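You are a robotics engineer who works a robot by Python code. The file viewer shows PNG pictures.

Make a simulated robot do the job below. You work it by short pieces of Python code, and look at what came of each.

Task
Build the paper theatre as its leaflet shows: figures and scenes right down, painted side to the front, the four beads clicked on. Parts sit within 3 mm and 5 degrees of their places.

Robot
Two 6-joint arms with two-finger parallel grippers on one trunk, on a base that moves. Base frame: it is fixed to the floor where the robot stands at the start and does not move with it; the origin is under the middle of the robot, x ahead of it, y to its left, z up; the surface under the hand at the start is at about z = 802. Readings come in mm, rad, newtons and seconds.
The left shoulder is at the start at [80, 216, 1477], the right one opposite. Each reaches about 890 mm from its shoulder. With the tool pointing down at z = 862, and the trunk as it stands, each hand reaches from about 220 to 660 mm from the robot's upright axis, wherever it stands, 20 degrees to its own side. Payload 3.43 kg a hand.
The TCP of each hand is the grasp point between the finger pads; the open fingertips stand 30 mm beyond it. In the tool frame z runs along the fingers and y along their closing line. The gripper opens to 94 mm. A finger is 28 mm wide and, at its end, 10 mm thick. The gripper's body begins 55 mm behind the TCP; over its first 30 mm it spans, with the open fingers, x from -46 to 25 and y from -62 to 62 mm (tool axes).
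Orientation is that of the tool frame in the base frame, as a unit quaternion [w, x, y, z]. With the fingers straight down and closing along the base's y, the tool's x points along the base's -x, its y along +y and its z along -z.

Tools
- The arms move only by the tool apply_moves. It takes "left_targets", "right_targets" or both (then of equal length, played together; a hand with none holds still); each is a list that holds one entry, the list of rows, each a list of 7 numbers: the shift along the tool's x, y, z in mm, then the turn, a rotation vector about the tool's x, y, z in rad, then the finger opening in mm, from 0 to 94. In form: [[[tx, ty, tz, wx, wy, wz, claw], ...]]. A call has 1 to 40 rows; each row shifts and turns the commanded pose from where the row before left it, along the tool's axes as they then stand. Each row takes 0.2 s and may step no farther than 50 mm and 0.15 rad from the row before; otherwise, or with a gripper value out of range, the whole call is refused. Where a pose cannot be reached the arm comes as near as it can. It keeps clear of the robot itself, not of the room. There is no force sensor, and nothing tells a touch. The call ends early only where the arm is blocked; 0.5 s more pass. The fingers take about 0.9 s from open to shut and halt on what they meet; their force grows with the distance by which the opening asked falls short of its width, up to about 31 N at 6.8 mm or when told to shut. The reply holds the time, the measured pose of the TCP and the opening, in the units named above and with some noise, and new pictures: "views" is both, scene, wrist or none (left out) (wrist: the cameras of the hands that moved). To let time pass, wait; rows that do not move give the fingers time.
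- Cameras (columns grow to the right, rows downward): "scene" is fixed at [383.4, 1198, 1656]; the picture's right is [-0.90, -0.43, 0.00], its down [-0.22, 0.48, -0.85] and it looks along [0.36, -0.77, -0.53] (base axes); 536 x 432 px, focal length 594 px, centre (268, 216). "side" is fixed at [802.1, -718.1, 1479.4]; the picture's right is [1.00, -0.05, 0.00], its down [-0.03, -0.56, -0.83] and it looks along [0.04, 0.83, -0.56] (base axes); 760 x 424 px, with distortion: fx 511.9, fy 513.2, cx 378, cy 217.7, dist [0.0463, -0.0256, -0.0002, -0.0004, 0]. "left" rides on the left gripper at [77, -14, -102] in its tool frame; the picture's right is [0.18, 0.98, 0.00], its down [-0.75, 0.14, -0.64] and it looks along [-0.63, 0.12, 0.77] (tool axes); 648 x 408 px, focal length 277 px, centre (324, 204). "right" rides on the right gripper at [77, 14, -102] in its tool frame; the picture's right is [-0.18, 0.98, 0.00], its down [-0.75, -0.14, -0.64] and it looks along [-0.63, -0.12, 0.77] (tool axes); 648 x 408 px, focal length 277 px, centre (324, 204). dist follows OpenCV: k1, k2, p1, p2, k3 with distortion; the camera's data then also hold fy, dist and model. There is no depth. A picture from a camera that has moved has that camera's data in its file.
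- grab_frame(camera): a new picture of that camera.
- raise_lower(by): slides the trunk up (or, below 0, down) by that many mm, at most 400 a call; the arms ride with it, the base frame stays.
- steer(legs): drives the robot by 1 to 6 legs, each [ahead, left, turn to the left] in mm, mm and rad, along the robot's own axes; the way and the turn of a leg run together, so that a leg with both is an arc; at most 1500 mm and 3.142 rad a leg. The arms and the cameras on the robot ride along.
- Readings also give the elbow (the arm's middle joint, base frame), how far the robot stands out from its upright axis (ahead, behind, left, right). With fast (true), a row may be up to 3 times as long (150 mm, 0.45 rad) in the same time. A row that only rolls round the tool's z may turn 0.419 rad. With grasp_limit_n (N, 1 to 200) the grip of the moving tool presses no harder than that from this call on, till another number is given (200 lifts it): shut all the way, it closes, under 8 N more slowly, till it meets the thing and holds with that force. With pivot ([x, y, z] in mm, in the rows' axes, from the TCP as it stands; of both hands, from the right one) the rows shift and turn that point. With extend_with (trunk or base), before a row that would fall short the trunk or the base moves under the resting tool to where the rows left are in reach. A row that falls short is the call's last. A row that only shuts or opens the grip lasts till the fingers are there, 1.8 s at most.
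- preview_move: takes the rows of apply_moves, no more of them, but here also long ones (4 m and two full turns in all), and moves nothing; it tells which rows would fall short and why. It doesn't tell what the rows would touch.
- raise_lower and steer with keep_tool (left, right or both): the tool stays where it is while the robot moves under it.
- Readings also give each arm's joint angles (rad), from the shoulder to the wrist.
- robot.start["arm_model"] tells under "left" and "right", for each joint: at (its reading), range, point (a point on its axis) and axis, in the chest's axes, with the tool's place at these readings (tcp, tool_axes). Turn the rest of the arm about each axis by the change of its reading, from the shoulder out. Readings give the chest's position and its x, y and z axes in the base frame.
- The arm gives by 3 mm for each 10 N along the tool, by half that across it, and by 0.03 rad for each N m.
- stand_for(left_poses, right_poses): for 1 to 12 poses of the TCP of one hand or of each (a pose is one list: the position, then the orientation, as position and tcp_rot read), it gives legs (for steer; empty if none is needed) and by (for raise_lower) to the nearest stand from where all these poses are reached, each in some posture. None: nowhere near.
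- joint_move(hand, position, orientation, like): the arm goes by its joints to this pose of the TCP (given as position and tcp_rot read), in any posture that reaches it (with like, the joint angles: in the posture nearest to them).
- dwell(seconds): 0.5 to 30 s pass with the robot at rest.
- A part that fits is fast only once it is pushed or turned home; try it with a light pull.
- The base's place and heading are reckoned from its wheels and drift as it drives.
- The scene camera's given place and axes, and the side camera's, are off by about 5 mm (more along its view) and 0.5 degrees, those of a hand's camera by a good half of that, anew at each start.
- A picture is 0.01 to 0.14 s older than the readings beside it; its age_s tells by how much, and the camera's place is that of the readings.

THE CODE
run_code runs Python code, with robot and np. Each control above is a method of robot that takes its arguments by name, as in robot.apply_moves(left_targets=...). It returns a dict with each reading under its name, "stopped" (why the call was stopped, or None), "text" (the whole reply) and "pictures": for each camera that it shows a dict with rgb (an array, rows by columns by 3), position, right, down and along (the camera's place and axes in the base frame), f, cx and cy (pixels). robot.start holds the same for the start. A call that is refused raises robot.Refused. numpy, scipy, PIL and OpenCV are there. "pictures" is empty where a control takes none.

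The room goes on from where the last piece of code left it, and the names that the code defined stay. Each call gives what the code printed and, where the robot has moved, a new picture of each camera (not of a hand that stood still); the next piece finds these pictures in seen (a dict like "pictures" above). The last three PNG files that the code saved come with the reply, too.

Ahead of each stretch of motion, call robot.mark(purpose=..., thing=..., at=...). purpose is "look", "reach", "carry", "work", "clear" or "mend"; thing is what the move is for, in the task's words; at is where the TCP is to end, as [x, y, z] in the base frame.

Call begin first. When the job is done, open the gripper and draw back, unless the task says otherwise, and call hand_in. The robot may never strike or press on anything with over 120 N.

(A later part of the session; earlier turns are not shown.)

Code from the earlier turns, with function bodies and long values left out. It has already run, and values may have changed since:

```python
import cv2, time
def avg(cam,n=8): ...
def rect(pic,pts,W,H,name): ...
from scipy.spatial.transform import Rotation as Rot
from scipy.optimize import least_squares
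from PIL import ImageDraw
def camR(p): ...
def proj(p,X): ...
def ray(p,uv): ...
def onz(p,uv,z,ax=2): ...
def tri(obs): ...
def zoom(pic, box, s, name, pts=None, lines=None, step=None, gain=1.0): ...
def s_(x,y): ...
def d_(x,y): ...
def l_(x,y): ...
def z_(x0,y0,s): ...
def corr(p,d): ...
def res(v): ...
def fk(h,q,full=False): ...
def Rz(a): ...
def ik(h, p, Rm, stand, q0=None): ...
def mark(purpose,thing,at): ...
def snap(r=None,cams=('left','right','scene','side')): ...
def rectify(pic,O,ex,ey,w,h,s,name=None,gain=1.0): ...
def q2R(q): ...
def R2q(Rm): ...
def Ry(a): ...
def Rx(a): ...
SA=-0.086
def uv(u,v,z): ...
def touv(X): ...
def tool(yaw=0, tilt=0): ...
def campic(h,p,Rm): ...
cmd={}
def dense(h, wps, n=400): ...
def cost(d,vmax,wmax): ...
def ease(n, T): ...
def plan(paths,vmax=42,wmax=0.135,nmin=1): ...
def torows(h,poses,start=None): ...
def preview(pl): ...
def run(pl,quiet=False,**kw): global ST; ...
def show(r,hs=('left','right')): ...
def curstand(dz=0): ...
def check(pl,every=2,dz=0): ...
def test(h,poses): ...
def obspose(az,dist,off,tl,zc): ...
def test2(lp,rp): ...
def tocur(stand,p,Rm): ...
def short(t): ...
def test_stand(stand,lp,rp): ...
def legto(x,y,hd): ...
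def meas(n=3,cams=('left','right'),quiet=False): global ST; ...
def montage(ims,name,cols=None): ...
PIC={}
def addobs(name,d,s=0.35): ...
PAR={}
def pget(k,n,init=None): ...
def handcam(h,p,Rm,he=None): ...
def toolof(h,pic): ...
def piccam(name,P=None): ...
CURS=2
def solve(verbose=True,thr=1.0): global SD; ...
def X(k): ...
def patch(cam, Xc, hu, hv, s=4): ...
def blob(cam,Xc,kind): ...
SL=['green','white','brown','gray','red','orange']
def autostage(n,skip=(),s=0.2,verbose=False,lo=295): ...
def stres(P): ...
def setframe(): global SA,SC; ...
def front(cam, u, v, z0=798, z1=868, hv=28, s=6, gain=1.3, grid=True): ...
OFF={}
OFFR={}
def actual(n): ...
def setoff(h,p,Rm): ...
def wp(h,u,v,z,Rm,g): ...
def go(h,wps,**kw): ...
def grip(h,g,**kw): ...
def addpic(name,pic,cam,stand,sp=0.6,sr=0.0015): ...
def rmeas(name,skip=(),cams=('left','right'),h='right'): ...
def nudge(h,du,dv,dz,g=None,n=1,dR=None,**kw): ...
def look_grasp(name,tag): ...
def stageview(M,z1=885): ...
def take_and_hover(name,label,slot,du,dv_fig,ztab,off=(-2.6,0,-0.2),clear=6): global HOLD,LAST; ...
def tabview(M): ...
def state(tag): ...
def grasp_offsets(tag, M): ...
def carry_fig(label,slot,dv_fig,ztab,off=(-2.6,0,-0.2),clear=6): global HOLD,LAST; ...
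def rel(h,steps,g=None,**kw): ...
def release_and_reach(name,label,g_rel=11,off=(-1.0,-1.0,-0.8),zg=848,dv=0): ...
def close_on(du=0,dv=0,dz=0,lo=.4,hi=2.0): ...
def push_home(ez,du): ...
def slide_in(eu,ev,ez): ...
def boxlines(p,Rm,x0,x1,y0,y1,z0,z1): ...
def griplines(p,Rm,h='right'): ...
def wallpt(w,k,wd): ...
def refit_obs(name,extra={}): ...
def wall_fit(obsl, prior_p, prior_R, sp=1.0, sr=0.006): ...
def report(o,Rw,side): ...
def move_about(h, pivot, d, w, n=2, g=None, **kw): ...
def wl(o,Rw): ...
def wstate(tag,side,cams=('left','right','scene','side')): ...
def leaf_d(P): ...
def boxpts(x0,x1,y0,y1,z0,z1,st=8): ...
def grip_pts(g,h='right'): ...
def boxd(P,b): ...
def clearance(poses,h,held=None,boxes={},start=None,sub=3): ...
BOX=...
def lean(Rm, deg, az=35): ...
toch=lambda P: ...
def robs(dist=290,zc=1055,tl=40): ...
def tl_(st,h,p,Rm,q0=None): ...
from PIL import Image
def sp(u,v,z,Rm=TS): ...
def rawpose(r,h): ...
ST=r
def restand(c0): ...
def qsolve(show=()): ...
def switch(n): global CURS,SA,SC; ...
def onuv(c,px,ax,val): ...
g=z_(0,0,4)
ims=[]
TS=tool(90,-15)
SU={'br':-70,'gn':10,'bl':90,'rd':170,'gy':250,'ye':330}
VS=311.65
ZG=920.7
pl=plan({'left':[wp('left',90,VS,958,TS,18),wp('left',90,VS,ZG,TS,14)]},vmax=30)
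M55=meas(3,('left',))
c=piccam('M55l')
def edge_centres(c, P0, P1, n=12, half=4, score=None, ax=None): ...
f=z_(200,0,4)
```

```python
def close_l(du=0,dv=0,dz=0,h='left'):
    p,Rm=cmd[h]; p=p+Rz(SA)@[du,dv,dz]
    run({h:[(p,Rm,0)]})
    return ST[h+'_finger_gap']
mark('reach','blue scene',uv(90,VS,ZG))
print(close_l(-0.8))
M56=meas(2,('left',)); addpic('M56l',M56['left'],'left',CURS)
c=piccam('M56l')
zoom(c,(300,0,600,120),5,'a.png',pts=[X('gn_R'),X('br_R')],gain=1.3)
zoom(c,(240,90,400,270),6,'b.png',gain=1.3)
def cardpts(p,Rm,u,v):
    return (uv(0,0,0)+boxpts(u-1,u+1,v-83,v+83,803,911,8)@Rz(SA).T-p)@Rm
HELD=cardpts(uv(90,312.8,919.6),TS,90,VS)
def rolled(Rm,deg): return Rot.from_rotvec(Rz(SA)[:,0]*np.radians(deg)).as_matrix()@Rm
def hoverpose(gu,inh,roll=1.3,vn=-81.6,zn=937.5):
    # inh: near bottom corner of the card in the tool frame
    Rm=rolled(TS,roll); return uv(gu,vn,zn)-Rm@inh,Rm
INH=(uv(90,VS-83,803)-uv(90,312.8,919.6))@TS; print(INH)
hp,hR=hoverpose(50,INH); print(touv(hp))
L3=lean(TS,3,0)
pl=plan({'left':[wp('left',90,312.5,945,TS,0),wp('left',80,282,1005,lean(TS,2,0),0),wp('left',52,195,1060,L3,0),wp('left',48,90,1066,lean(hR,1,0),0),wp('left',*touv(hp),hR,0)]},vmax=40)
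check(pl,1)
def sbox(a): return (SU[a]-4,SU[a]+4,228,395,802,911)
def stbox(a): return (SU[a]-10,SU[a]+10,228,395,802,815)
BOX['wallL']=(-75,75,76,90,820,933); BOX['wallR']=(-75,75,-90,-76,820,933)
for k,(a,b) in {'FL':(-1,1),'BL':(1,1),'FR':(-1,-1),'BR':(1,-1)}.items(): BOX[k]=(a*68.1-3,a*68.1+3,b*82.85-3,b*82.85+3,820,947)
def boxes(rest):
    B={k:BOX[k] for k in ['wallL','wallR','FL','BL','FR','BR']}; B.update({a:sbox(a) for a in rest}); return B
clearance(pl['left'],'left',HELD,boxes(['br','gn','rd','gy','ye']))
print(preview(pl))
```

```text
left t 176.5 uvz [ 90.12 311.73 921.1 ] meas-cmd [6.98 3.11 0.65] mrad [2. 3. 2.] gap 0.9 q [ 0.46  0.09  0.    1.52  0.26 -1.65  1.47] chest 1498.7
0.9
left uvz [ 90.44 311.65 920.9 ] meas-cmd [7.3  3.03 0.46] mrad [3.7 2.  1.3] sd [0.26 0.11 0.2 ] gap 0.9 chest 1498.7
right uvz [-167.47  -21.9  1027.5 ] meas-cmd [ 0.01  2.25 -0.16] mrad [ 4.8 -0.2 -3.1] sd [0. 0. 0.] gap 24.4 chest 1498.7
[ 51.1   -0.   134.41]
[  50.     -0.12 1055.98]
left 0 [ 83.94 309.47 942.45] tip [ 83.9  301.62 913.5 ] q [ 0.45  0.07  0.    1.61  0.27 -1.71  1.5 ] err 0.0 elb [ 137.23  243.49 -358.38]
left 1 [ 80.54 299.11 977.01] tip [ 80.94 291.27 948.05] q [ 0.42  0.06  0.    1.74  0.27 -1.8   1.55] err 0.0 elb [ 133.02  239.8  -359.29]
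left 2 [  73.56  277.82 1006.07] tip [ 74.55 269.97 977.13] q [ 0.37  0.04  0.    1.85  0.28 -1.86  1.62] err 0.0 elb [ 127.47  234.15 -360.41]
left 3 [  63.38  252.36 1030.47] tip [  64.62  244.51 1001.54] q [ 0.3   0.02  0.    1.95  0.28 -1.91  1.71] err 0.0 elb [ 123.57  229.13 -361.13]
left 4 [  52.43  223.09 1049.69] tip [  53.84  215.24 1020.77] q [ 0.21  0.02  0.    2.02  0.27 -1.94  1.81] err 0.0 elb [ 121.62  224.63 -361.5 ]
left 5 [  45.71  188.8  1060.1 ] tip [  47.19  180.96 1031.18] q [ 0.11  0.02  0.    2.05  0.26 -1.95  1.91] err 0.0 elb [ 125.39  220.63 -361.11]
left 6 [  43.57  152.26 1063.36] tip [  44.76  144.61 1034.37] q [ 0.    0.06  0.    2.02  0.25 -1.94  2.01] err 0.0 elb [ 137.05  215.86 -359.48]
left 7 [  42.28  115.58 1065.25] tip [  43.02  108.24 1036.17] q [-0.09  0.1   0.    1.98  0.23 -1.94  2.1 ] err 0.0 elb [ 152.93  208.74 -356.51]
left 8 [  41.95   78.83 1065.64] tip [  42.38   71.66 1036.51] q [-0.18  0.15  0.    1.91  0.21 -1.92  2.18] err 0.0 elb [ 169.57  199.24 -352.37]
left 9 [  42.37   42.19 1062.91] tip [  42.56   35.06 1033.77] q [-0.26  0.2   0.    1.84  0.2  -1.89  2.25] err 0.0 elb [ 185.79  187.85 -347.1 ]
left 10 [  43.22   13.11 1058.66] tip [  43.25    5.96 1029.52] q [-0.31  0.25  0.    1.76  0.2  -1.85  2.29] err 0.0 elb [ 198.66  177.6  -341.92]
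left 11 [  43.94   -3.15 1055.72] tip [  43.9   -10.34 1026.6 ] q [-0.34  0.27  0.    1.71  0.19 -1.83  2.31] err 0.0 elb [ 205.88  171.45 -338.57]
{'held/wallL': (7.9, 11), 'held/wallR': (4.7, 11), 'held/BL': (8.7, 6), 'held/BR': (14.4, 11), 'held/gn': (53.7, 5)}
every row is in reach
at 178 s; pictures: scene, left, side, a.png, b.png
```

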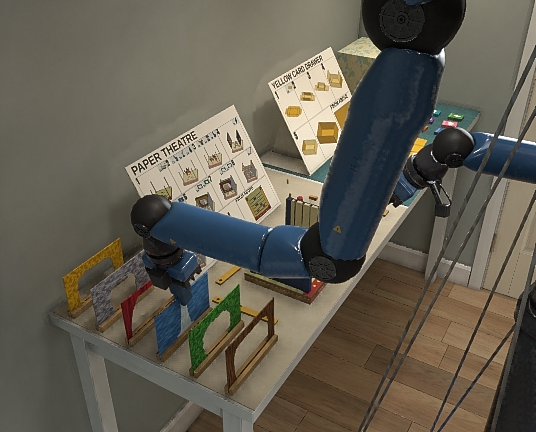

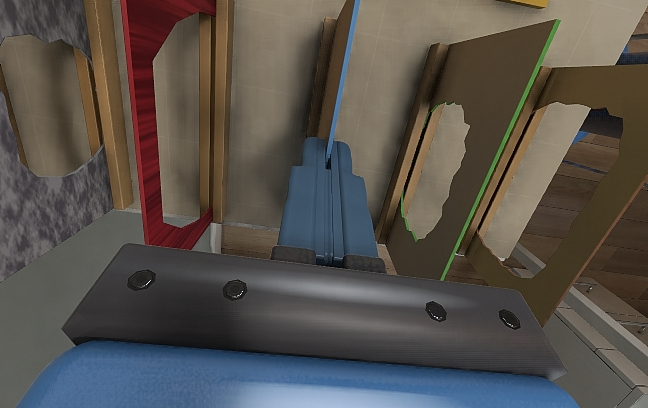

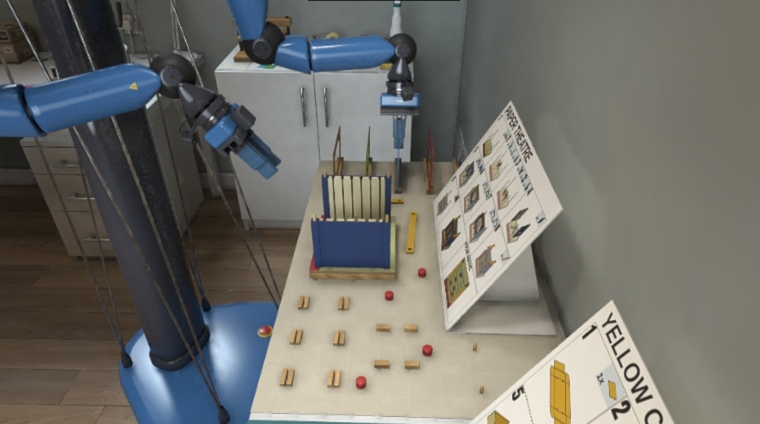

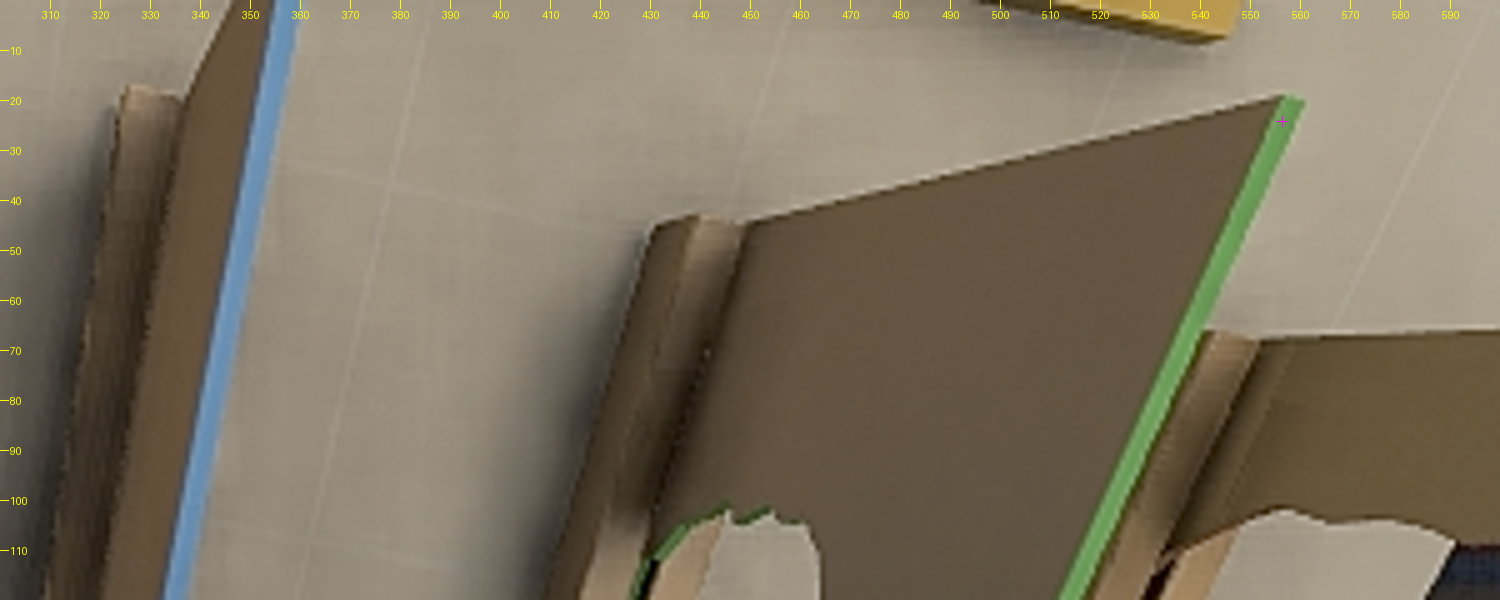

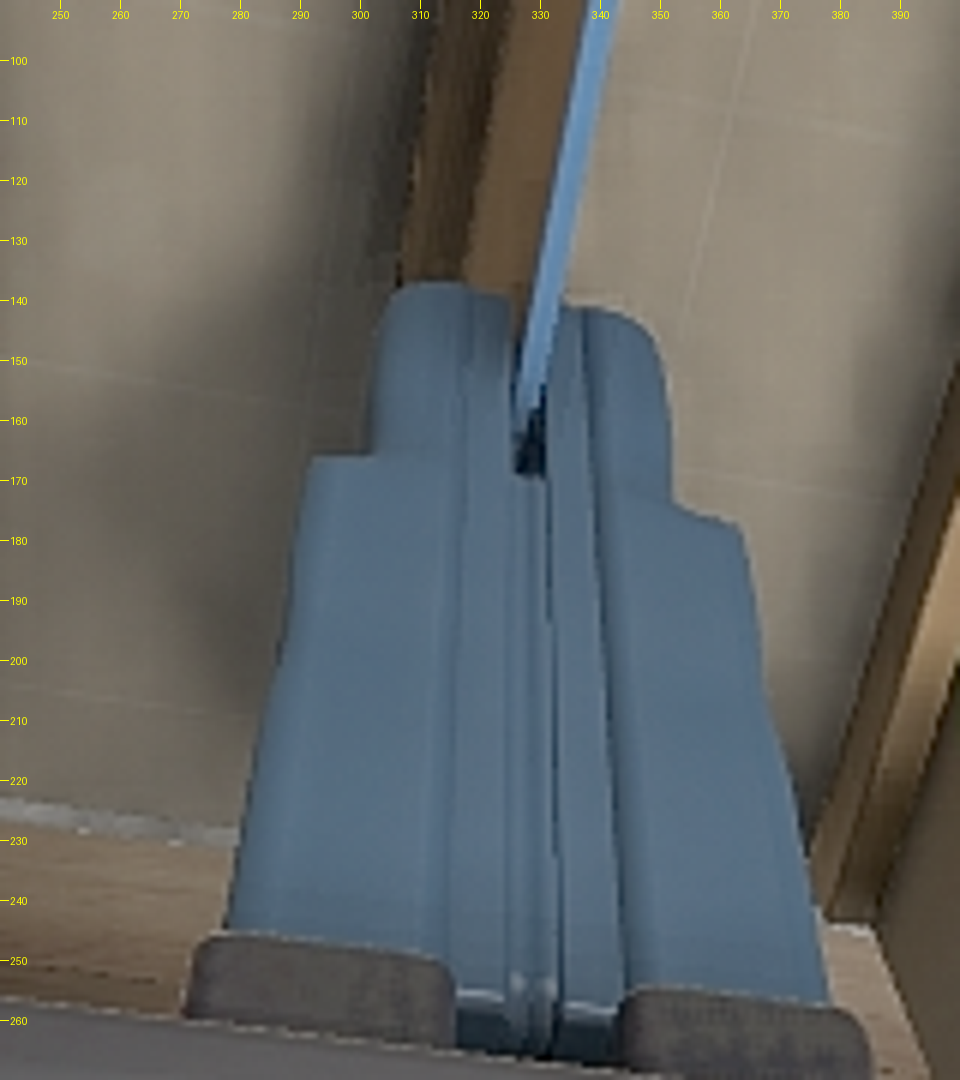

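```python
OFF['left']=Rz(SA)@np.array([7.0,3.9,0.2]); OFFR['left']=Rot.from_rotvec(Rz(SA)@[.003,.002,.002]).as_matrix()
pg=uv(90.2,312.9,920.5)
def cardpts(p,Rm,u,v): return (uv(0,0,0)+boxpts(u-1,u+1,v-83,v+83,802,911,8)@Rz(SA).T-p)@Rm
HELD=cardpts(pg,TS,90.2,VS); INH=(uv(90.2,VS-83,802)-pg)@TS
hp,hR=hoverpose(50,INH,zn=938.5); print(touv(hp))
u0,v0,_=touv(cmd['left'][0]+OFF['left'])
pl=plan({'left':[wp('left',u0,v0,947,TS,0),wp('left',78,286,1010,lean(TS,2,0),0),wp('left',47,205,1064,lean(TS,4,0),0),wp('left',45,100,1069,lean(hR,2,0),0),wp('left',*touv(hp),hR,0)]},vmax=38)
check(pl,2); clearance(pl['left'],'left',HELD,boxes(['br','gn','rd','gy','ye']))
t=preview(pl); print(t)
if t.startswith('every'):
    mark('carry','blue scene',hp); run(pl)
    M57=meas(3,('left','right'))
    zoom(M57['left'],(240,0,440,130),6,'a.png',gain=1.4)
    zoom(M57['right'],(240,60,480,240),5,'b.png',gain=1.3)
```

```text
[  50.     -0.06 1058.88]
left 0 [ 83.14 308.62 942.99] tip [ 83.17 300.77 914.04] q [ 0.45  0.07  0.    1.62  0.27 -1.71  1.5 ] err 0.0 elb [ 136.1   242.82 -358.61]
left 2 [  70.81  281.67 1010.37] tip [ 71.88 273.82 981.43] q [ 0.38  0.03  0.    1.87  0.28 -1.87  1.61] err 0.0 elb [ 125.27  233.88 -360.71]
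left 4 [  45.59  227.93 1055.53] tip [  47.52  220.08 1026.64] q [ 0.22 -0.01  0.    2.07  0.27 -1.95  1.8 ] err 0.0 elb [ 113.3   223.22 -362.4 ]
left 6 [  38.62  154.94 1067.21] tip [  40.36  147.33 1038.24] q [ 0.    0.04  0.    2.06  0.24 -1.94  2.01] err 0.0 elb [ 130.12  215.76 -360.52]
left 8 [  38.17   79.82 1068.47] tip [  39.08   72.67 1039.35] q [-0.19  0.14  0.    1.94  0.2  -1.92  2.18] err 0.0 elb [ 164.6   199.49 -353.61]
left 10 [  41.66   12.67 1061.44] tip [  41.88    5.52 1032.31] q [-0.31  0.25  0.    1.77  0.19 -1.86  2.3 ] err 0.0 elb [ 197.6   177.3  -342.25]
left 11 [  43.     -3.96 1058.68] tip [  43.04  -11.15 1029.56] q [-0.34  0.27  0.    1.72  0.19 -1.84  2.32] err 0.0 elb [ 205.94  170.93 -338.48]
{'held/wallL': (8.9, 11), 'held/wallR': (5.7, 11), 'held/BL': (10.9, 6), 'held/BR': (14.0, 11), 'held/gn': (52.7, 4)}
every row is in reach
left t 180.3 uvz [  47.44   -3.05 1057.4 ] meas-cmd [ 4.44  0.91 -1.28] mrad [ 8. -1.  7.] gap 0.9 q [-0.33  0.28  0.    1.71  0.19 -1.84  2.31] chest 1498.6
left uvz [  47.9    -2.31 1057.67] meas-cmd [ 4.9   1.65 -1.02] mrad [ 3.4 -2.3  6.4] sd [0.61 0.08 0.3 ] gap 0.9 chest 1498.6
right uvz [-166.98  -21.51 1027.49] meas-cmd [ 0.5   2.64 -0.17] mrad [ 4.1 -0.1 -2.8] sd [0.49 0.42 0.04] gap 24.4 chest 1498.6
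at 182 s; pictures: scene, left, side, a.png, b.png
```

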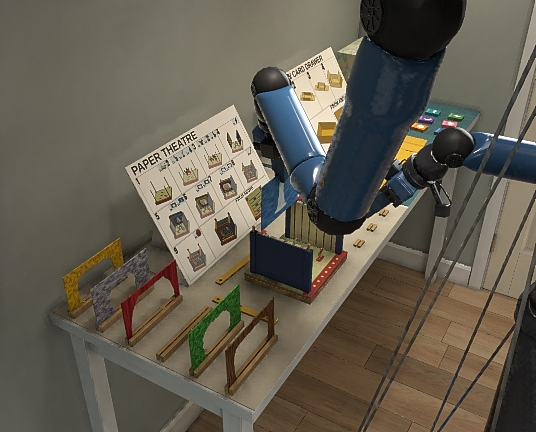

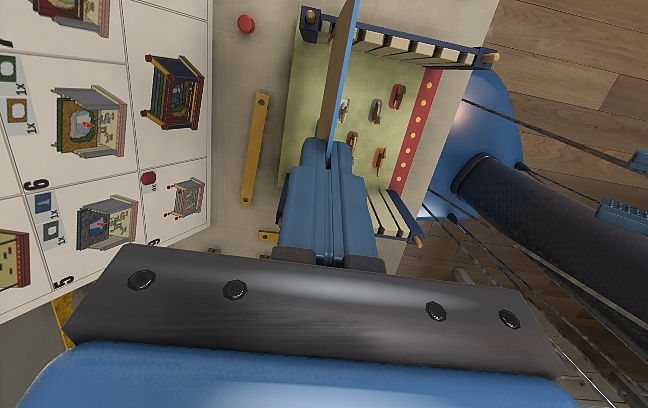

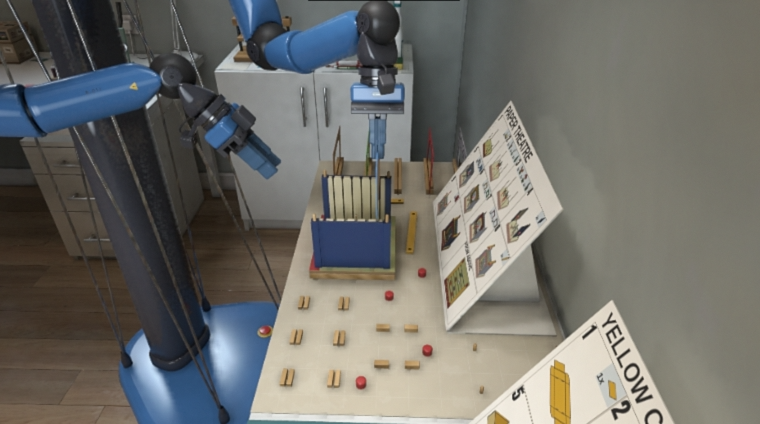

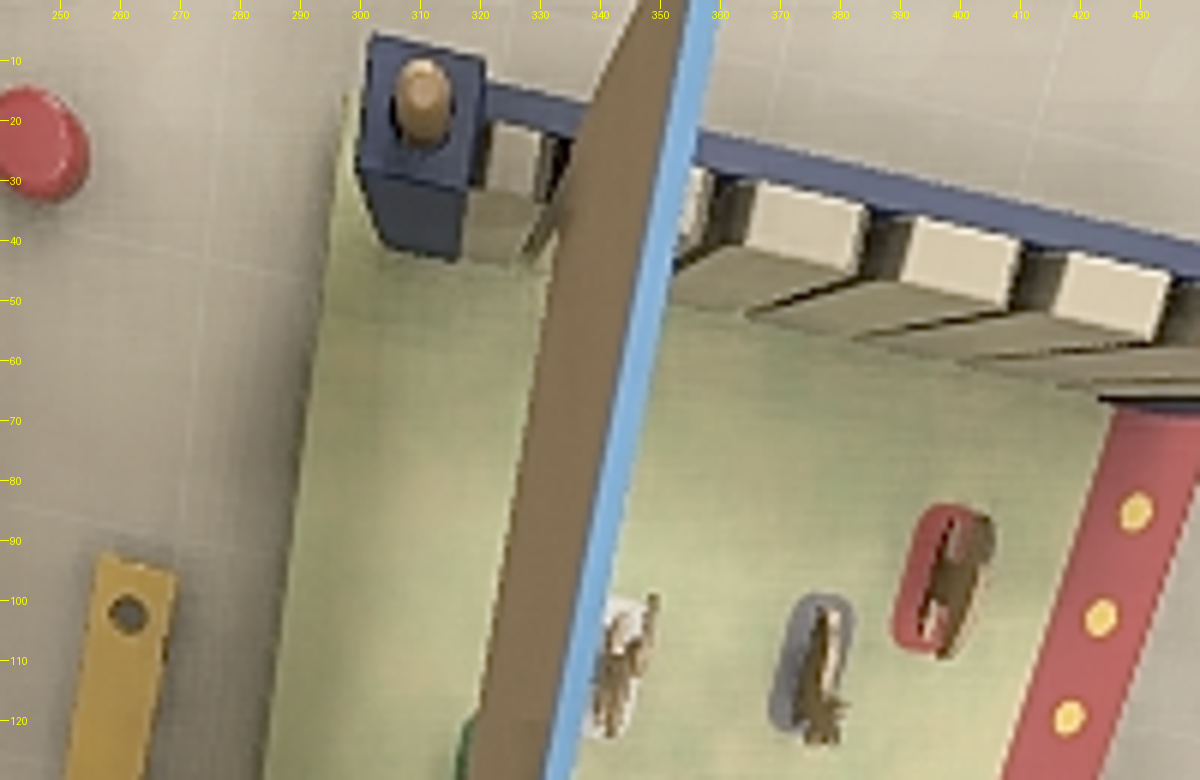

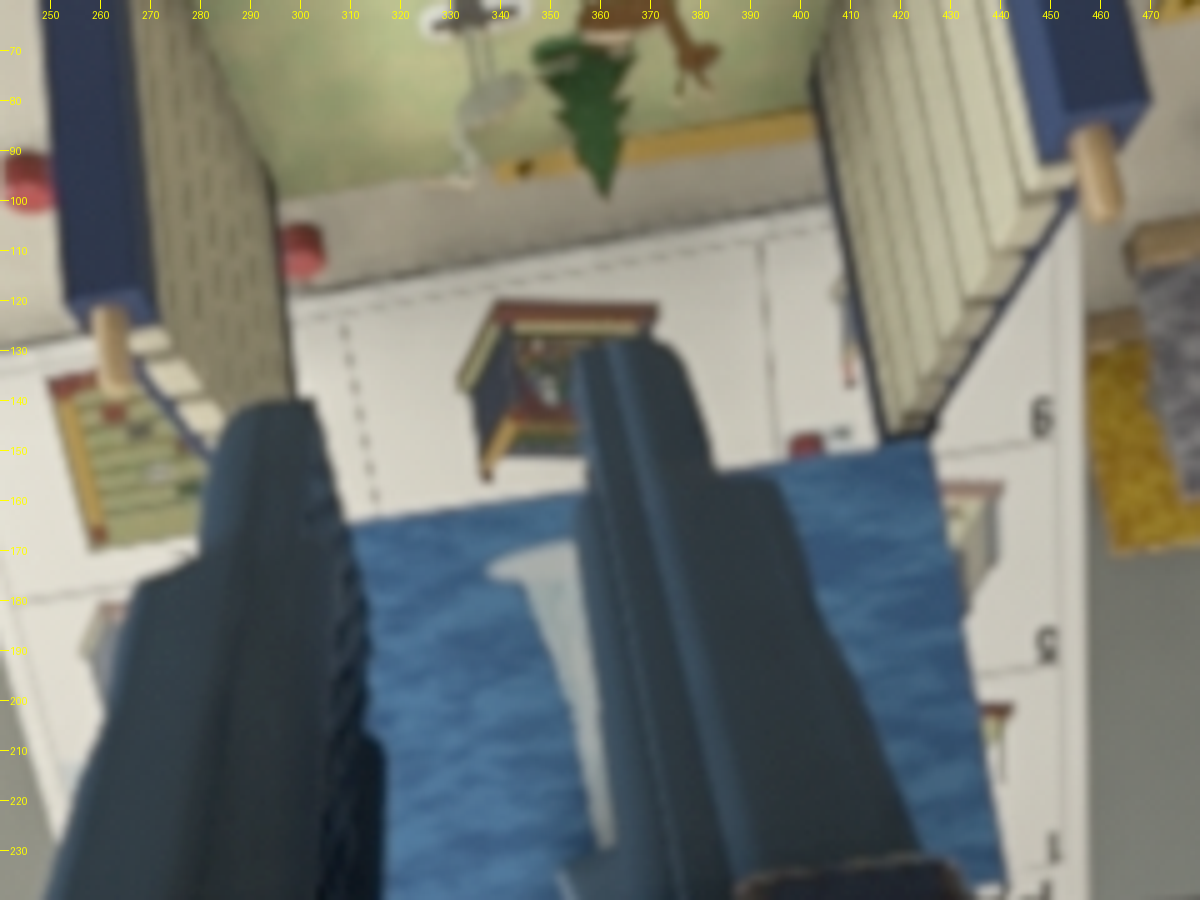

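```python
def fitpic(name,extra={},sx=0.35,sp=1.0,sr=.003,auto=True):
    for it in range(2):
        o={k:(v,.2) for k,v in autostage(name,skip=SL).items()} if auto else {}
        o.update({k:(np.array(u,float),sx) for k,u in extra.items()}); ks=list(o)
        U=np.array([o[k][0] for k in ks]); S=np.array([o[k][1] for k in ks])[:,None]
        def f(d):
            P=dict(PAR); P['pic_'+name]=d
            return np.r_[d/np.array([sp]*3+[sr]*3),((proj(piccam(name,P),[X(k) for k in ks])-U)/S).ravel()]
        s=least_squares(f,np.zeros(6),x_scale=[1]*3+[.002]*3); PAR['pic_'+name]=s.x
    addobs(name,extra,sx)
    e=np.linalg.norm(s.fun[6:].reshape(-1,2)*S,axis=1)
    p,Rm=actual(name); print(name,dict(zip(ks,np.round(e,2).tolist())),'\n actual',touv(p),'d',s.x[:3]@Rz(SA),s.x[3:]@Rz(SA)*1000)
def topview(c,v,z=933,u0=-80,u1=80,hv=12,s=9,gain=1.3,marks=True):
    im=Image.fromarray(rectify(c,uv(u0,v+hv,z),Rz(SA)[:,0],-Rz(SA)[:,1],u1-u0,2*hv,s,gain=gain)); d=ImageDraw.Draw(im)
    if marks:
        sg=np.sign(v)
        for u in [-50,-30,-10,10,30,50]:
            for vv in (84.35,76.85):
                x=(u-u0)*s; y=(v+hv-sg*vv)*s; d.line([(x-6,y),(x+6,y)],fill=(255,0,255)); d.line([(x,y-6),(x,y+6)],fill=(255,0,255))
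    return im
addpic('M57l',M57['left'],'left',CURS); addpic('M57r',M57['right'],'right',CURS)
c=piccam('M57l')
zoom(c,(470,35,520,80),12,'b.png',pts=[X('top_FR')],gain=1.4)
zoom(c,(395,215,445,260),12,'c.png',pts=[X('top_FL')],gain=1.4)
f=z_(240,0,6)
fitpic('M57l',{'top_BR':f(423,82),'railA_h1':f(128,614)})
c=piccam('M57l'); montage([topview(c,83),topview(c,-83)],'a.png',1)
```

```text
M57l {'dot0': 0.09, 'dot1': 0.13, 'dot2': 0.03, 'dot3': 0.01, 'dot4': 0.03, 'dot5': 0.08, 'dot6': 0.1, 'top_BR': 0.36, 'railA_h1': 0.18} 
 actual [  48.19   -0.59 1056.82] d [ 0.3   1.72 -0.85] [-1.88 -0.49  1.9 ]
at 182 s; pictures: b.png, c.png, a.png
```

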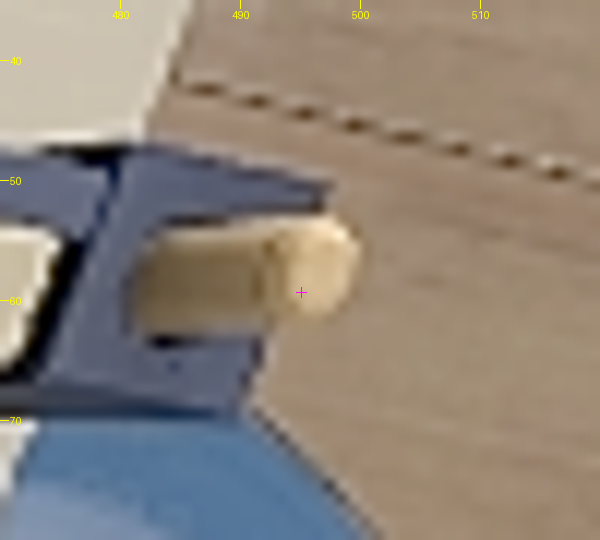

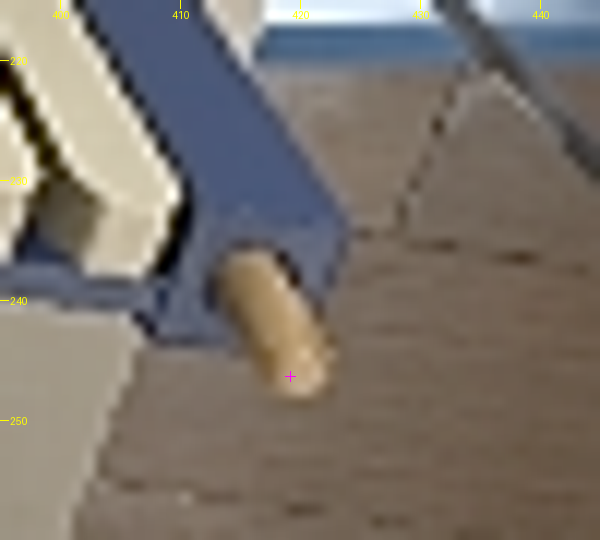

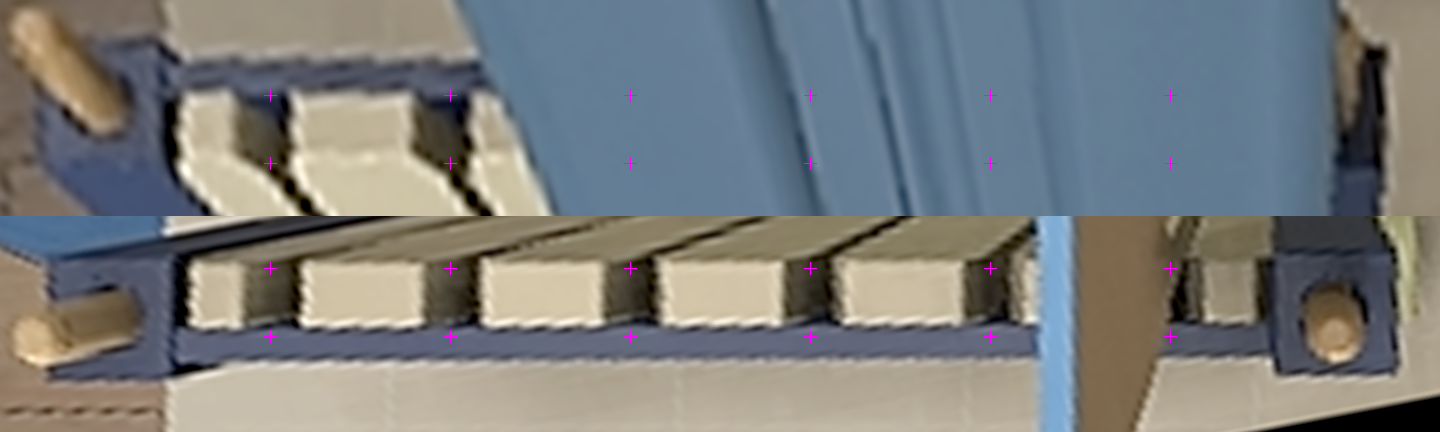

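```python
fitpic('M57l',{'top_BR':z_(240,0,6)(423,82),'railA_h1':z_(240,0,6)(128,614),'top_FR':z_(470,35,12)(328,258),'top_FL':z_(395,215,12)(303,370)})
PAR['pic_M57r']=np.zeros(6)
# the right hand has not moved: take over the fitted pose of M54r
PIC['M57r']['pic']={**PIC['M54r']['pic'],'rgb':M57['right']['rgb']}; PAR['pic_M57r']=PAR['pic_M54r'].copy()
def edge_off(c,P0,P1,nrm,n=10,half=3.5,show=False):
    # offsets (mm along nrm) of the strongest colour step near the 3D segment
    out=[]; s=np.linspace(-half,half,57); t=(P1-P0)/np.linalg.norm(P1-P0); I=c['rgb'].astype(np.float32); L=np.linalg.norm(P1-P0)/n
    for a in (np.arange(n)+.5)/n:
        P=P0*(1-a)+P1*a; G=(P+s[None,:,None]*nrm+np.linspace(-L/2,L/2,7)[:,None,None]*t).reshape(-1,3)
        q=(proj(c,G)-.5).astype(np.float32)
        im=cv2.remap(I,q[None,:,0],q[None,:,1],cv2.INTER_LINEAR)[0].reshape(7,len(s),3).mean(0)
        g=np.linalg.norm(np.gradient(im,axis=0),axis=1); w=np.clip(g-g.max()*.5,0,None); k=g.argmax()
        lo=k; hi=k
        while lo>0 and w[lo-1]>0: lo-=1
        while hi<len(s)-1 and w[hi+1]>0: hi+=1
        out.append(w[lo:hi+1]@s[lo:hi+1]/w[lo:hi+1].sum())
    return np.array(out)
def cardframe(p,Rm,inh):
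    # origin near bottom corner; a along the bottom edge (+v), b up, n = +u
    M=Rm@TS.T@Rz(SA); return p+Rm@inh,M[:,1],M[:,2],M[:,0]
p,Rm=actual('M57l'); o,a,b,n=cardframe(p,Rm,INH)
print('near',touv(o),'far',touv(o+166*a),'axes',a@Rz(SA),b@Rz(SA))
cl=piccam('M57l'); cr=piccam('M57r')
print('R far edge',edge_off(cr,o+166*a+8*b-n,o+166*a+100*b-n,a))
print('R bottom',edge_off(cr,o+25*a-n,o+70*a-n,-b,5),edge_off(cr,o+112*a-n,o+150*a-n,-b,5))
print('L near edge',edge_off(cl,o+3*b+n,o+40*b+n,-a,5))
print('L bottom (as u)',edge_off(cl,o+12*a+n,o+75*a+n,n,6,2))
print('L top',edge_centres(cl,o+109*b+10*a,o+109*b+60*a,6,score=lambda im:im[:,2]-im[:,0]))
def cardlines(o,a,b,n,k=1): return [[o+k*n,o+166*a+k*n,o+166*a+109*b+k*n,o+109*b+k*n,o+k*n]]
def groovelines(gu): return [[uv(gu-3.25,s*76.85,933),uv(gu-3.25,s*84.35,933),uv(gu+3.25,s*84.35,933),uv(gu+3.25,s*76.85,933)] for s in(-1,1)]
zoom(cl,(300,0,380,60),14,'a.png',lines=cardlines(o,a,b,n)+groovelines(50)+groovelines(10),gain=1.4)
zoom(cr,(390,120,460,180),14,'b.png',lines=cardlines(o,a,b,n,-1)+groovelines(50)+groovelines(-10),gain=1.4)
montage([topview(cl,83),topview(cl,-83),topview(cr,83),topview(cr,-83)],'c.png',1)
```

```text
M57l {'dot0': 0.15, 'dot1': 0.16, 'dot2': 0.06, 'dot3': 0.04, 'dot4': 0.05, 'dot5': 0.07, 'dot6': 0.06, 'top_BR': 0.13, 'railA_h1': 0.11, 'top_FR': 0.58, 'top_FL': 0.1} 
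 actual [  48.16   -0.22 1056.77] d [ 0.27  2.09 -0.9 ] [-3.61 -0.55  1.28]
near [ 49.22 -82.15 936.65] far [ 48.25  83.82 939.88] axes [-0.01  1.    0.02] [-0.   -0.02  1.  ]
R far edge [-1.25 -1.31 -0.3   1.07 -1.25 -1.55 -1.38 -1.64 -1.85 -1.63]
R bottom [-0.94 -1.01 -1.03 -1.   -1.04] [-1.37 -1.43 -1.34  3.37 -1.51]
L near edge [2.69 1.56 0.54 0.17 0.52]
L bottom (as u) [-0.11 -0.14 -0.19 -0.17 -0.21  1.38]
L top [0.08 0.06 0.04 0.08 0.03 0.03]
at 182 s; pictures: a.png, b.png, c.png
```

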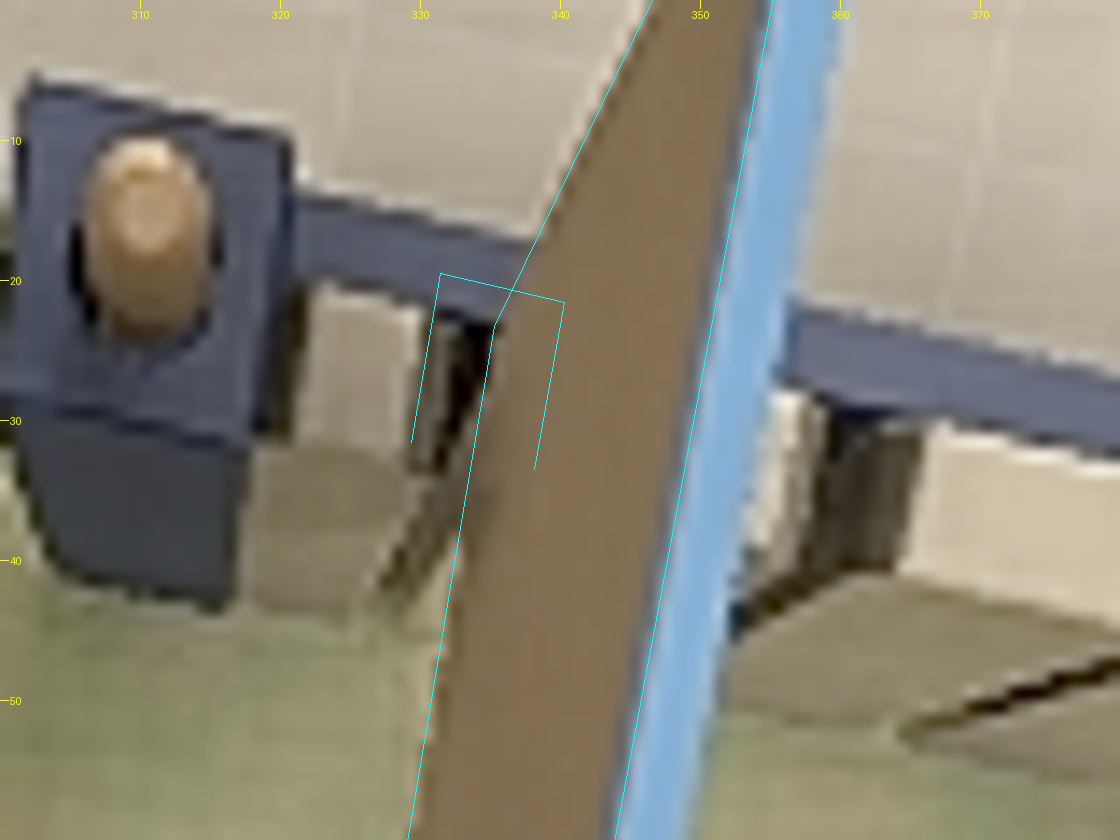

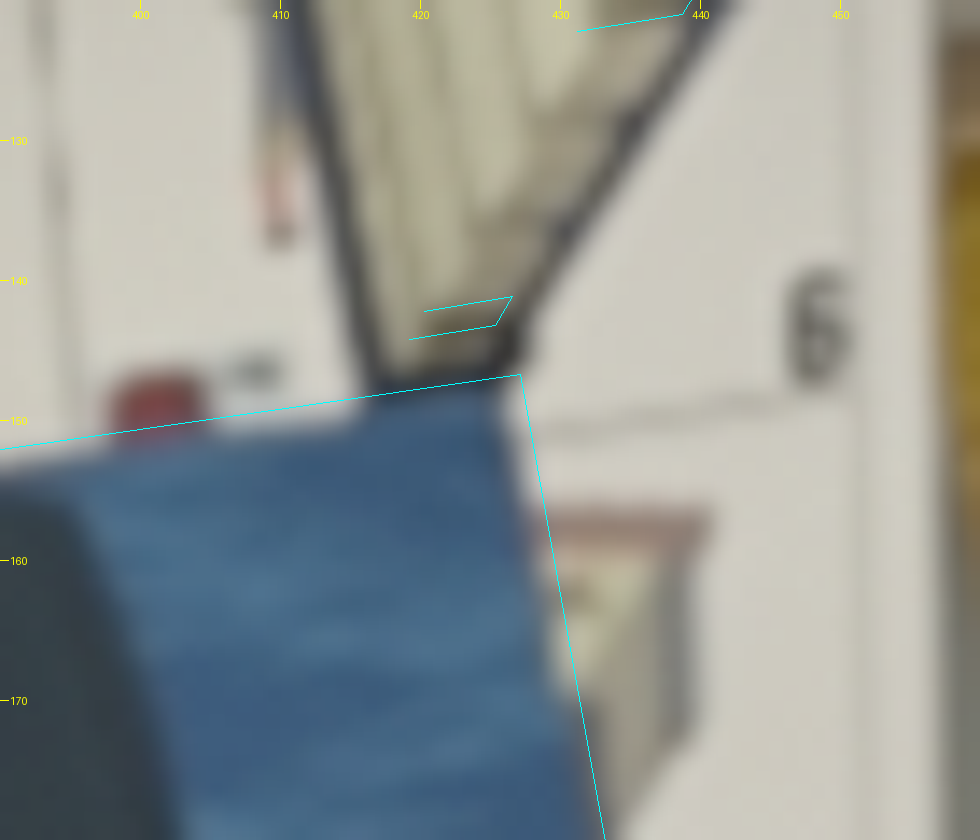

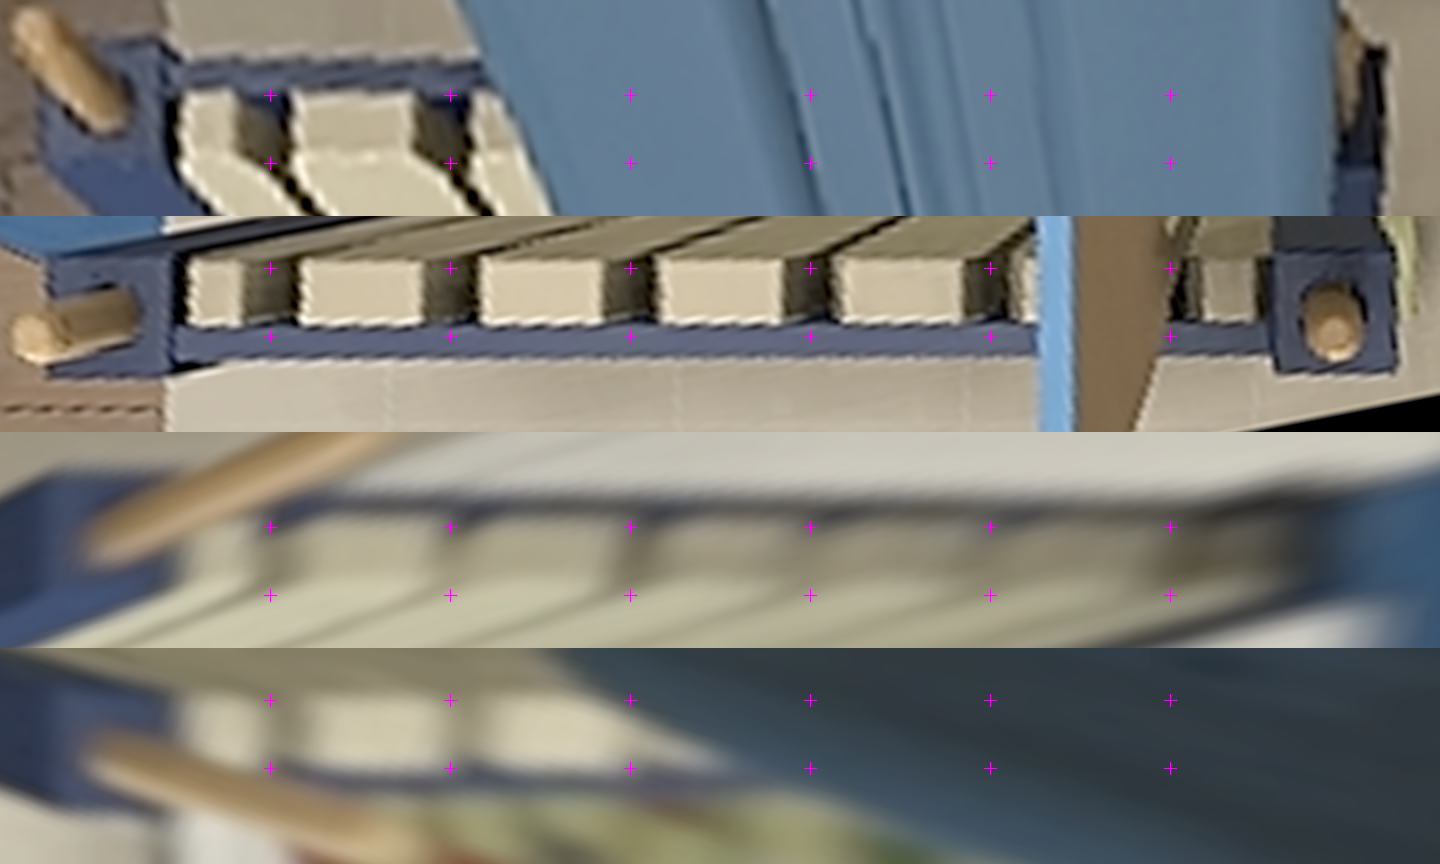

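```python
VM=1.05
def cardR(a,b,n): return np.stack([n,a,b],1)
def feed(o,C,gu,steps):
    # steps: (v of the near corner, z of it, roll) -> hand commands, from the measured card pose (o,C)
    p0,R0_=cmd['left']; out=[]
    for vn,zn,ro in steps:
        Cd=Rz(SA)@Rot.from_rotvec([ro,0,0]).as_matrix(); Q=Cd@C.T
        out.append((uv(gu,vn,zn)+Q@(p0-o),Q@R0_,0))
    return {'left':out}
o1=o-0.8*a+0.5*b; C1=Rot.from_rotvec(n*0.0045).as_matrix()@cardR(a,b,n)
V0=VM-83
pl=feed(o1,C1,49.85,[(V0+1.0,935.5,.024),(V0+0.5,931.5,.024),(V0-0.4,929.5,.018),(V0-0.4,925,.008),(V0,916,0)])
print([touv(p[0])-touv(cmd['left'][0]) for p in pl['left']])
pa,Ra=actual('M57l'); INH1=(o1-pa)@Ra; CIN=Ra.T@C1
mark('carry','blue scene',uv(50,1,941)); run(pl)
M58=meas(2,('left','right'))
def cardnow(M):
    p,Rm=M['left_p'],M['left_R']; return p+Rm@INH1,Rm@CIN
o2,C2=cardnow(M58); print(touv(o2),touv(o2+166*C2[:,1]))
zoom(M58['left'],(280,0,420,90),8,'a.png',gain=1.4)
zoom(M58['right'],(290,100,470,240),6,'b.png',gain=1.3)
```

```text
[array([ 1.67,  2.04, -1.61]), array([ 1.67,  1.54, -5.61]), array([ 1.67,  1.37, -8.08]), array([  1.67,   2.57, -13.39]), array([  1.67,   3.93, -23.04])]
left t 183.2 uvz [  48.31    3.13 1034.1 ] meas-cmd [ 3.63  3.16 -1.54] mrad [-1. -1.  4.] gap 0.9 q [-0.31  0.25  0.    1.67  0.22 -1.76  2.28] chest 1498.6
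left uvz [  49.12    1.88 1034.73] meas-cmd [ 4.45  1.91 -0.91] mrad [-0.2 -2.4  3.6] sd [0.82 1.3  0.48] gap 0.9 chest 1498.6
right uvz [-166.96  -21.55 1027.45] meas-cmd [ 0.51  2.6  -0.2 ] mrad [ 4.  -0.1 -2.4] sd [0.48 0.41 0.05] gap 24.4 chest 1498.6
[ 48.73 -83.7  917.11] [ 49.43  82.3  917.12]
at 184 s; pictures: scene, left, side, a.png, b.png
```

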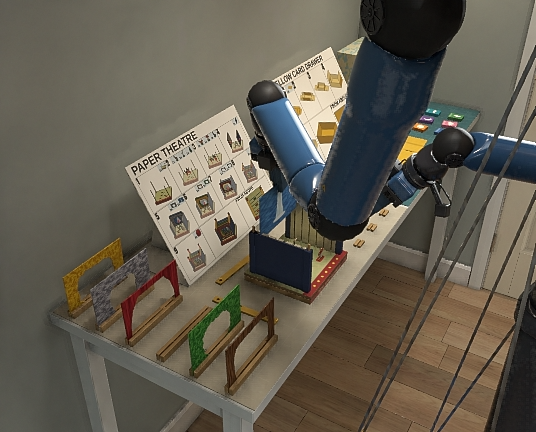

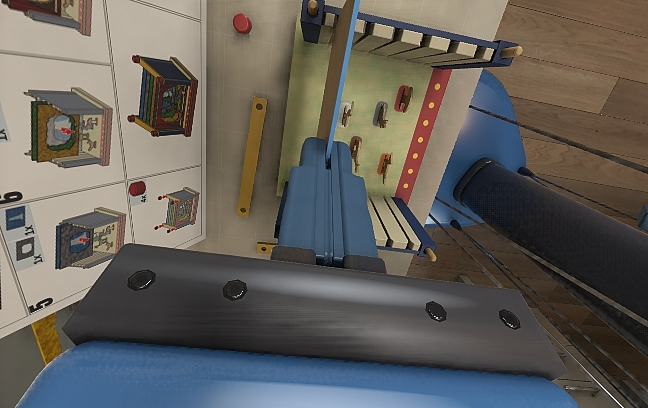

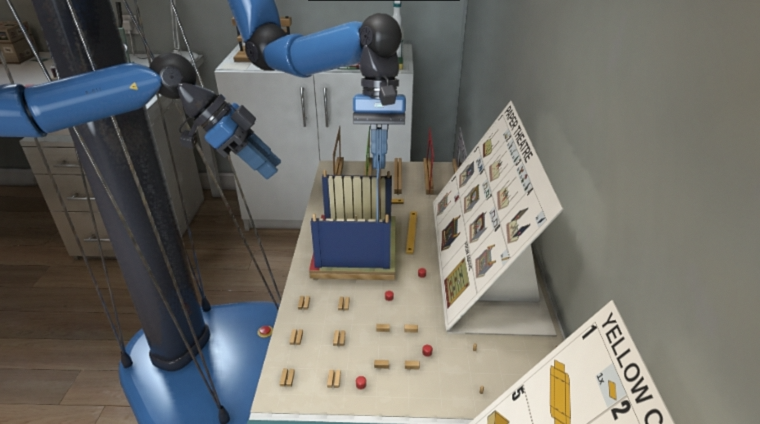

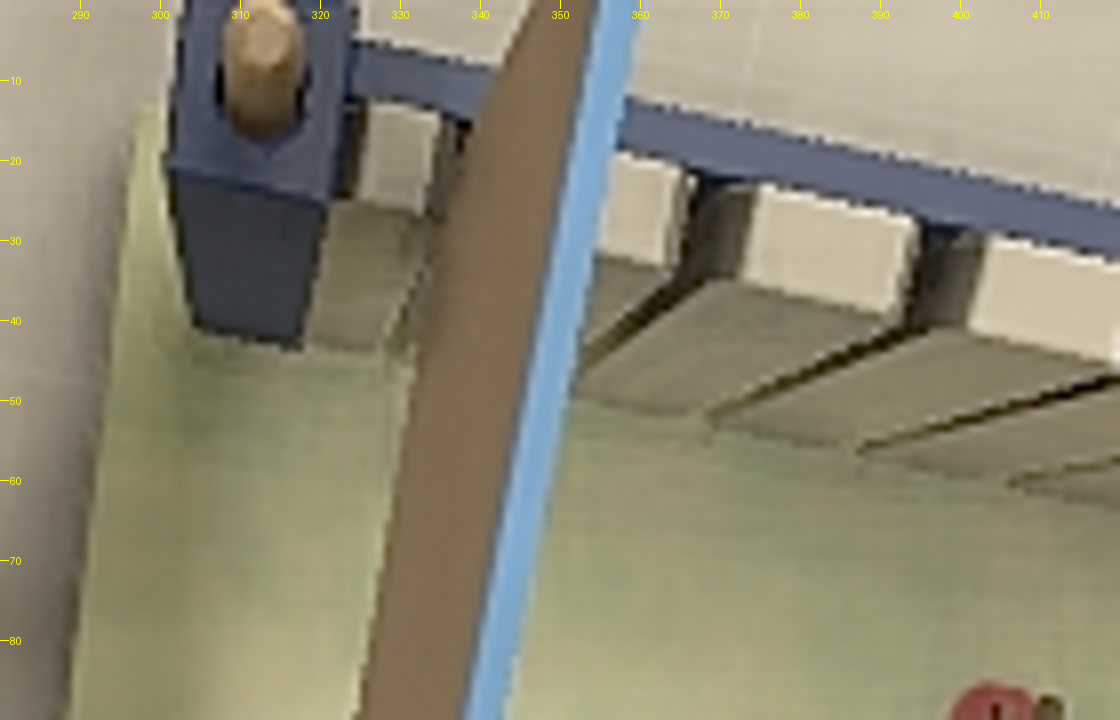

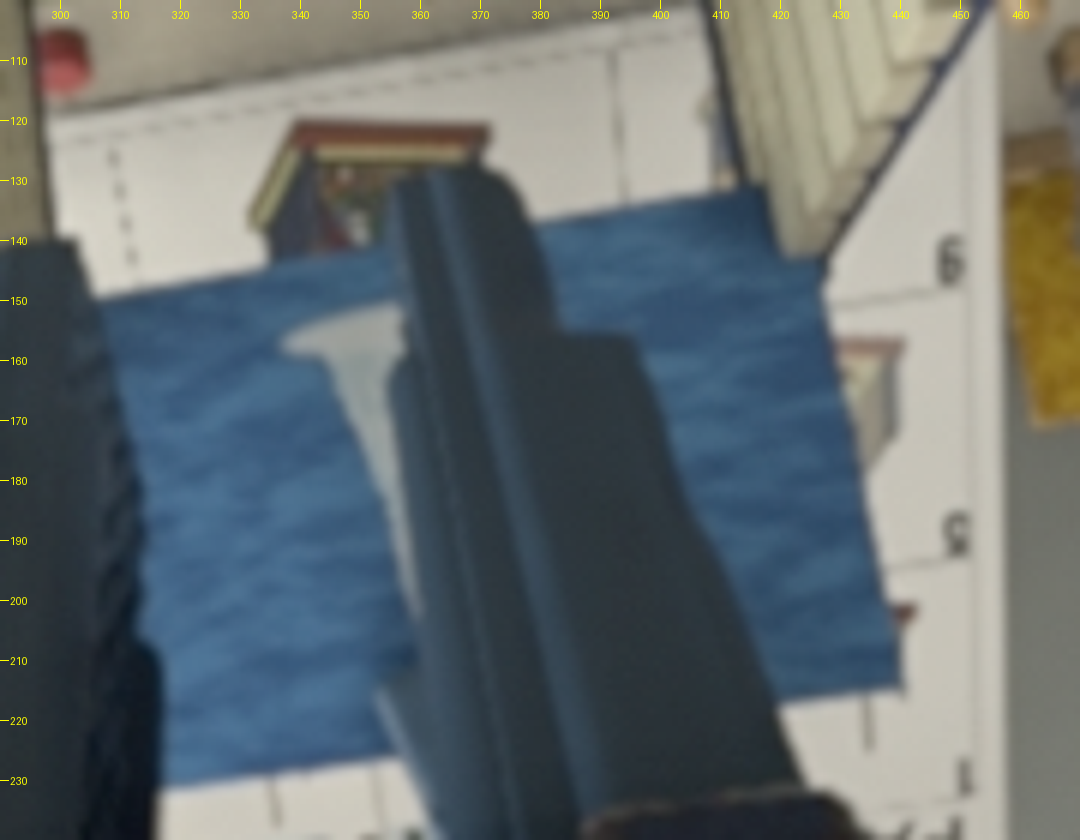

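```python
def wallmeas(c,sg,us,verbose=True):
    # slat-top centres of one wall as this picture sees them: (u offset, v of the band's middle)
    s=10; hv=9; o=rectify(c,uv(-70,sg*80.6+hv,933),Rz(SA)[:,0],-Rz(SA)[:,1],140,2*hv,s).astype(float); res=[]
    for u in us:
        x=int((u+70)*s); col=o[:,x-35:x+35].mean(1); g=np.linalg.norm(np.gradient(col,axis=0),axis=1); vv=sg*80.6+hv-(np.arange(len(g))+.5)/s
        def pk(g,t,c0,h):
            m=np.abs(t-c0)<h; w=np.clip(g[m]-g[m].max()*.55,0,None); return w@t[m]/w.sum()
        vo=pk(g,vv,sg*84.35+VM,2.0); vi=pk(g,vv,sg*76.85+VM,2.0)
        y=int((sg*80.6+hv-(vo+vi)/2)*s); row=o[y-15:y+15].mean(0); g2=np.linalg.norm(np.gradient(row,axis=0),axis=1); uu=-70+(np.arange(len(g2))+.5)/s
        a,b=pk(g2,uu,u-6.9,1.8),pk(g2,uu,u+6.9,1.8); res.append([(a+b)/2-u,b-a,vo,vi])
    res=np.array(res)
    if verbose: print('wall',sg,'du',res[:,0],'w',res[:,1],'outer',res[:,2],'inner',res[:,3])
    return res
addpic('M58l',M58['left'],'left',CURS); fitpic('M58l',{'top_BR':z_(280,0,8)(262,40)})
cl=piccam('M58l'); wallmeas(cl,-1,[-40,-20,0,20]); wallmeas(piccam('M57l'),-1,[-40,-20,0,20]); wallmeas(piccam('M57r'),1,[-40,-20,0,20])
p,Rm=actual('M58l'); o2,C2=p+Rm@INH1,Rm@CIN; print(touv(o2),touv(o2+166*C2[:,1]),touv(o2+109*C2[:,2]),'off',(p-cmd['left'][0])@Rz(SA))
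def rpic(M):
    c=dict(piccam('M54r')); c['rgb']=M['right']['rgb']; return c
cr=rpic(M58); n,a,b=C2.T
print('R far edge',edge_off(cr,o2+166*a+30*b-n,o2+166*a+100*b-n,a,7))
print('R bottom',edge_off(cr,o2+25*a-n,o2+45*a-n,-b,3),edge_off(cr,o2+115*a-n,o2+145*a-n,-b,3))
print('R top',edge_off(cr,o2+109*b+22*a-n,o2+109*b+60*a-n,b,3),edge_off(cr,o2+109*b+143*a-n,o2+109*b+162*a-n,b,3))
```

```text
M58l {'dot0': 0.07, 'dot1': 0.01, 'dot2': 0.07, 'dot3': 0.04, 'dot4': 0.04, 'dot5': 0.02, 'dot6': 0.08, 'top_BR': 0.17} 
 actual [  50.49    3.5  1034.21] d [ 1.38  1.62 -0.51] [ 0.33 -2.13  1.1 ]
wall -1 du [-0.14 -0.23 -0.29 -0.09] w [13.25 13.48 13.69 13.28] outer [-83.75 -83.68 -83.62 -83.53] inner [-76.7  -76.64 -76.56 -76.5 ]
wall -1 du [0.19 0.12 0.09 0.19] w [13.37 13.37 13.5  13.35] outer [-83.11 -83.03 -82.95 -82.88] inner [-76.11 -76.02 -75.95 -75.88]
wall 1 du [0.54 0.19 0.07 0.03] w [14.28 15.09 13.2  14.11] outer [85.49 85.58 85.73 86.89] inner [78.63 78.49 78.44 78.4 ]
[ 50.45 -82.04 916.57] [ 50.97  83.96 916.63] [  50.24  -82.08 1025.57] off [ 5.82  3.53 -1.43]
R far edge [0.46 0.55 0.93 0.86 0.6  0.63 1.94]
R bottom [0.05 0.   0.08] [0.54 0.65 0.68]
R top [-1.26 -1.44 -1.41] [-1.77 -1.82 -1.88]
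at 184 s; pictures: none, as the robot has not moved
```

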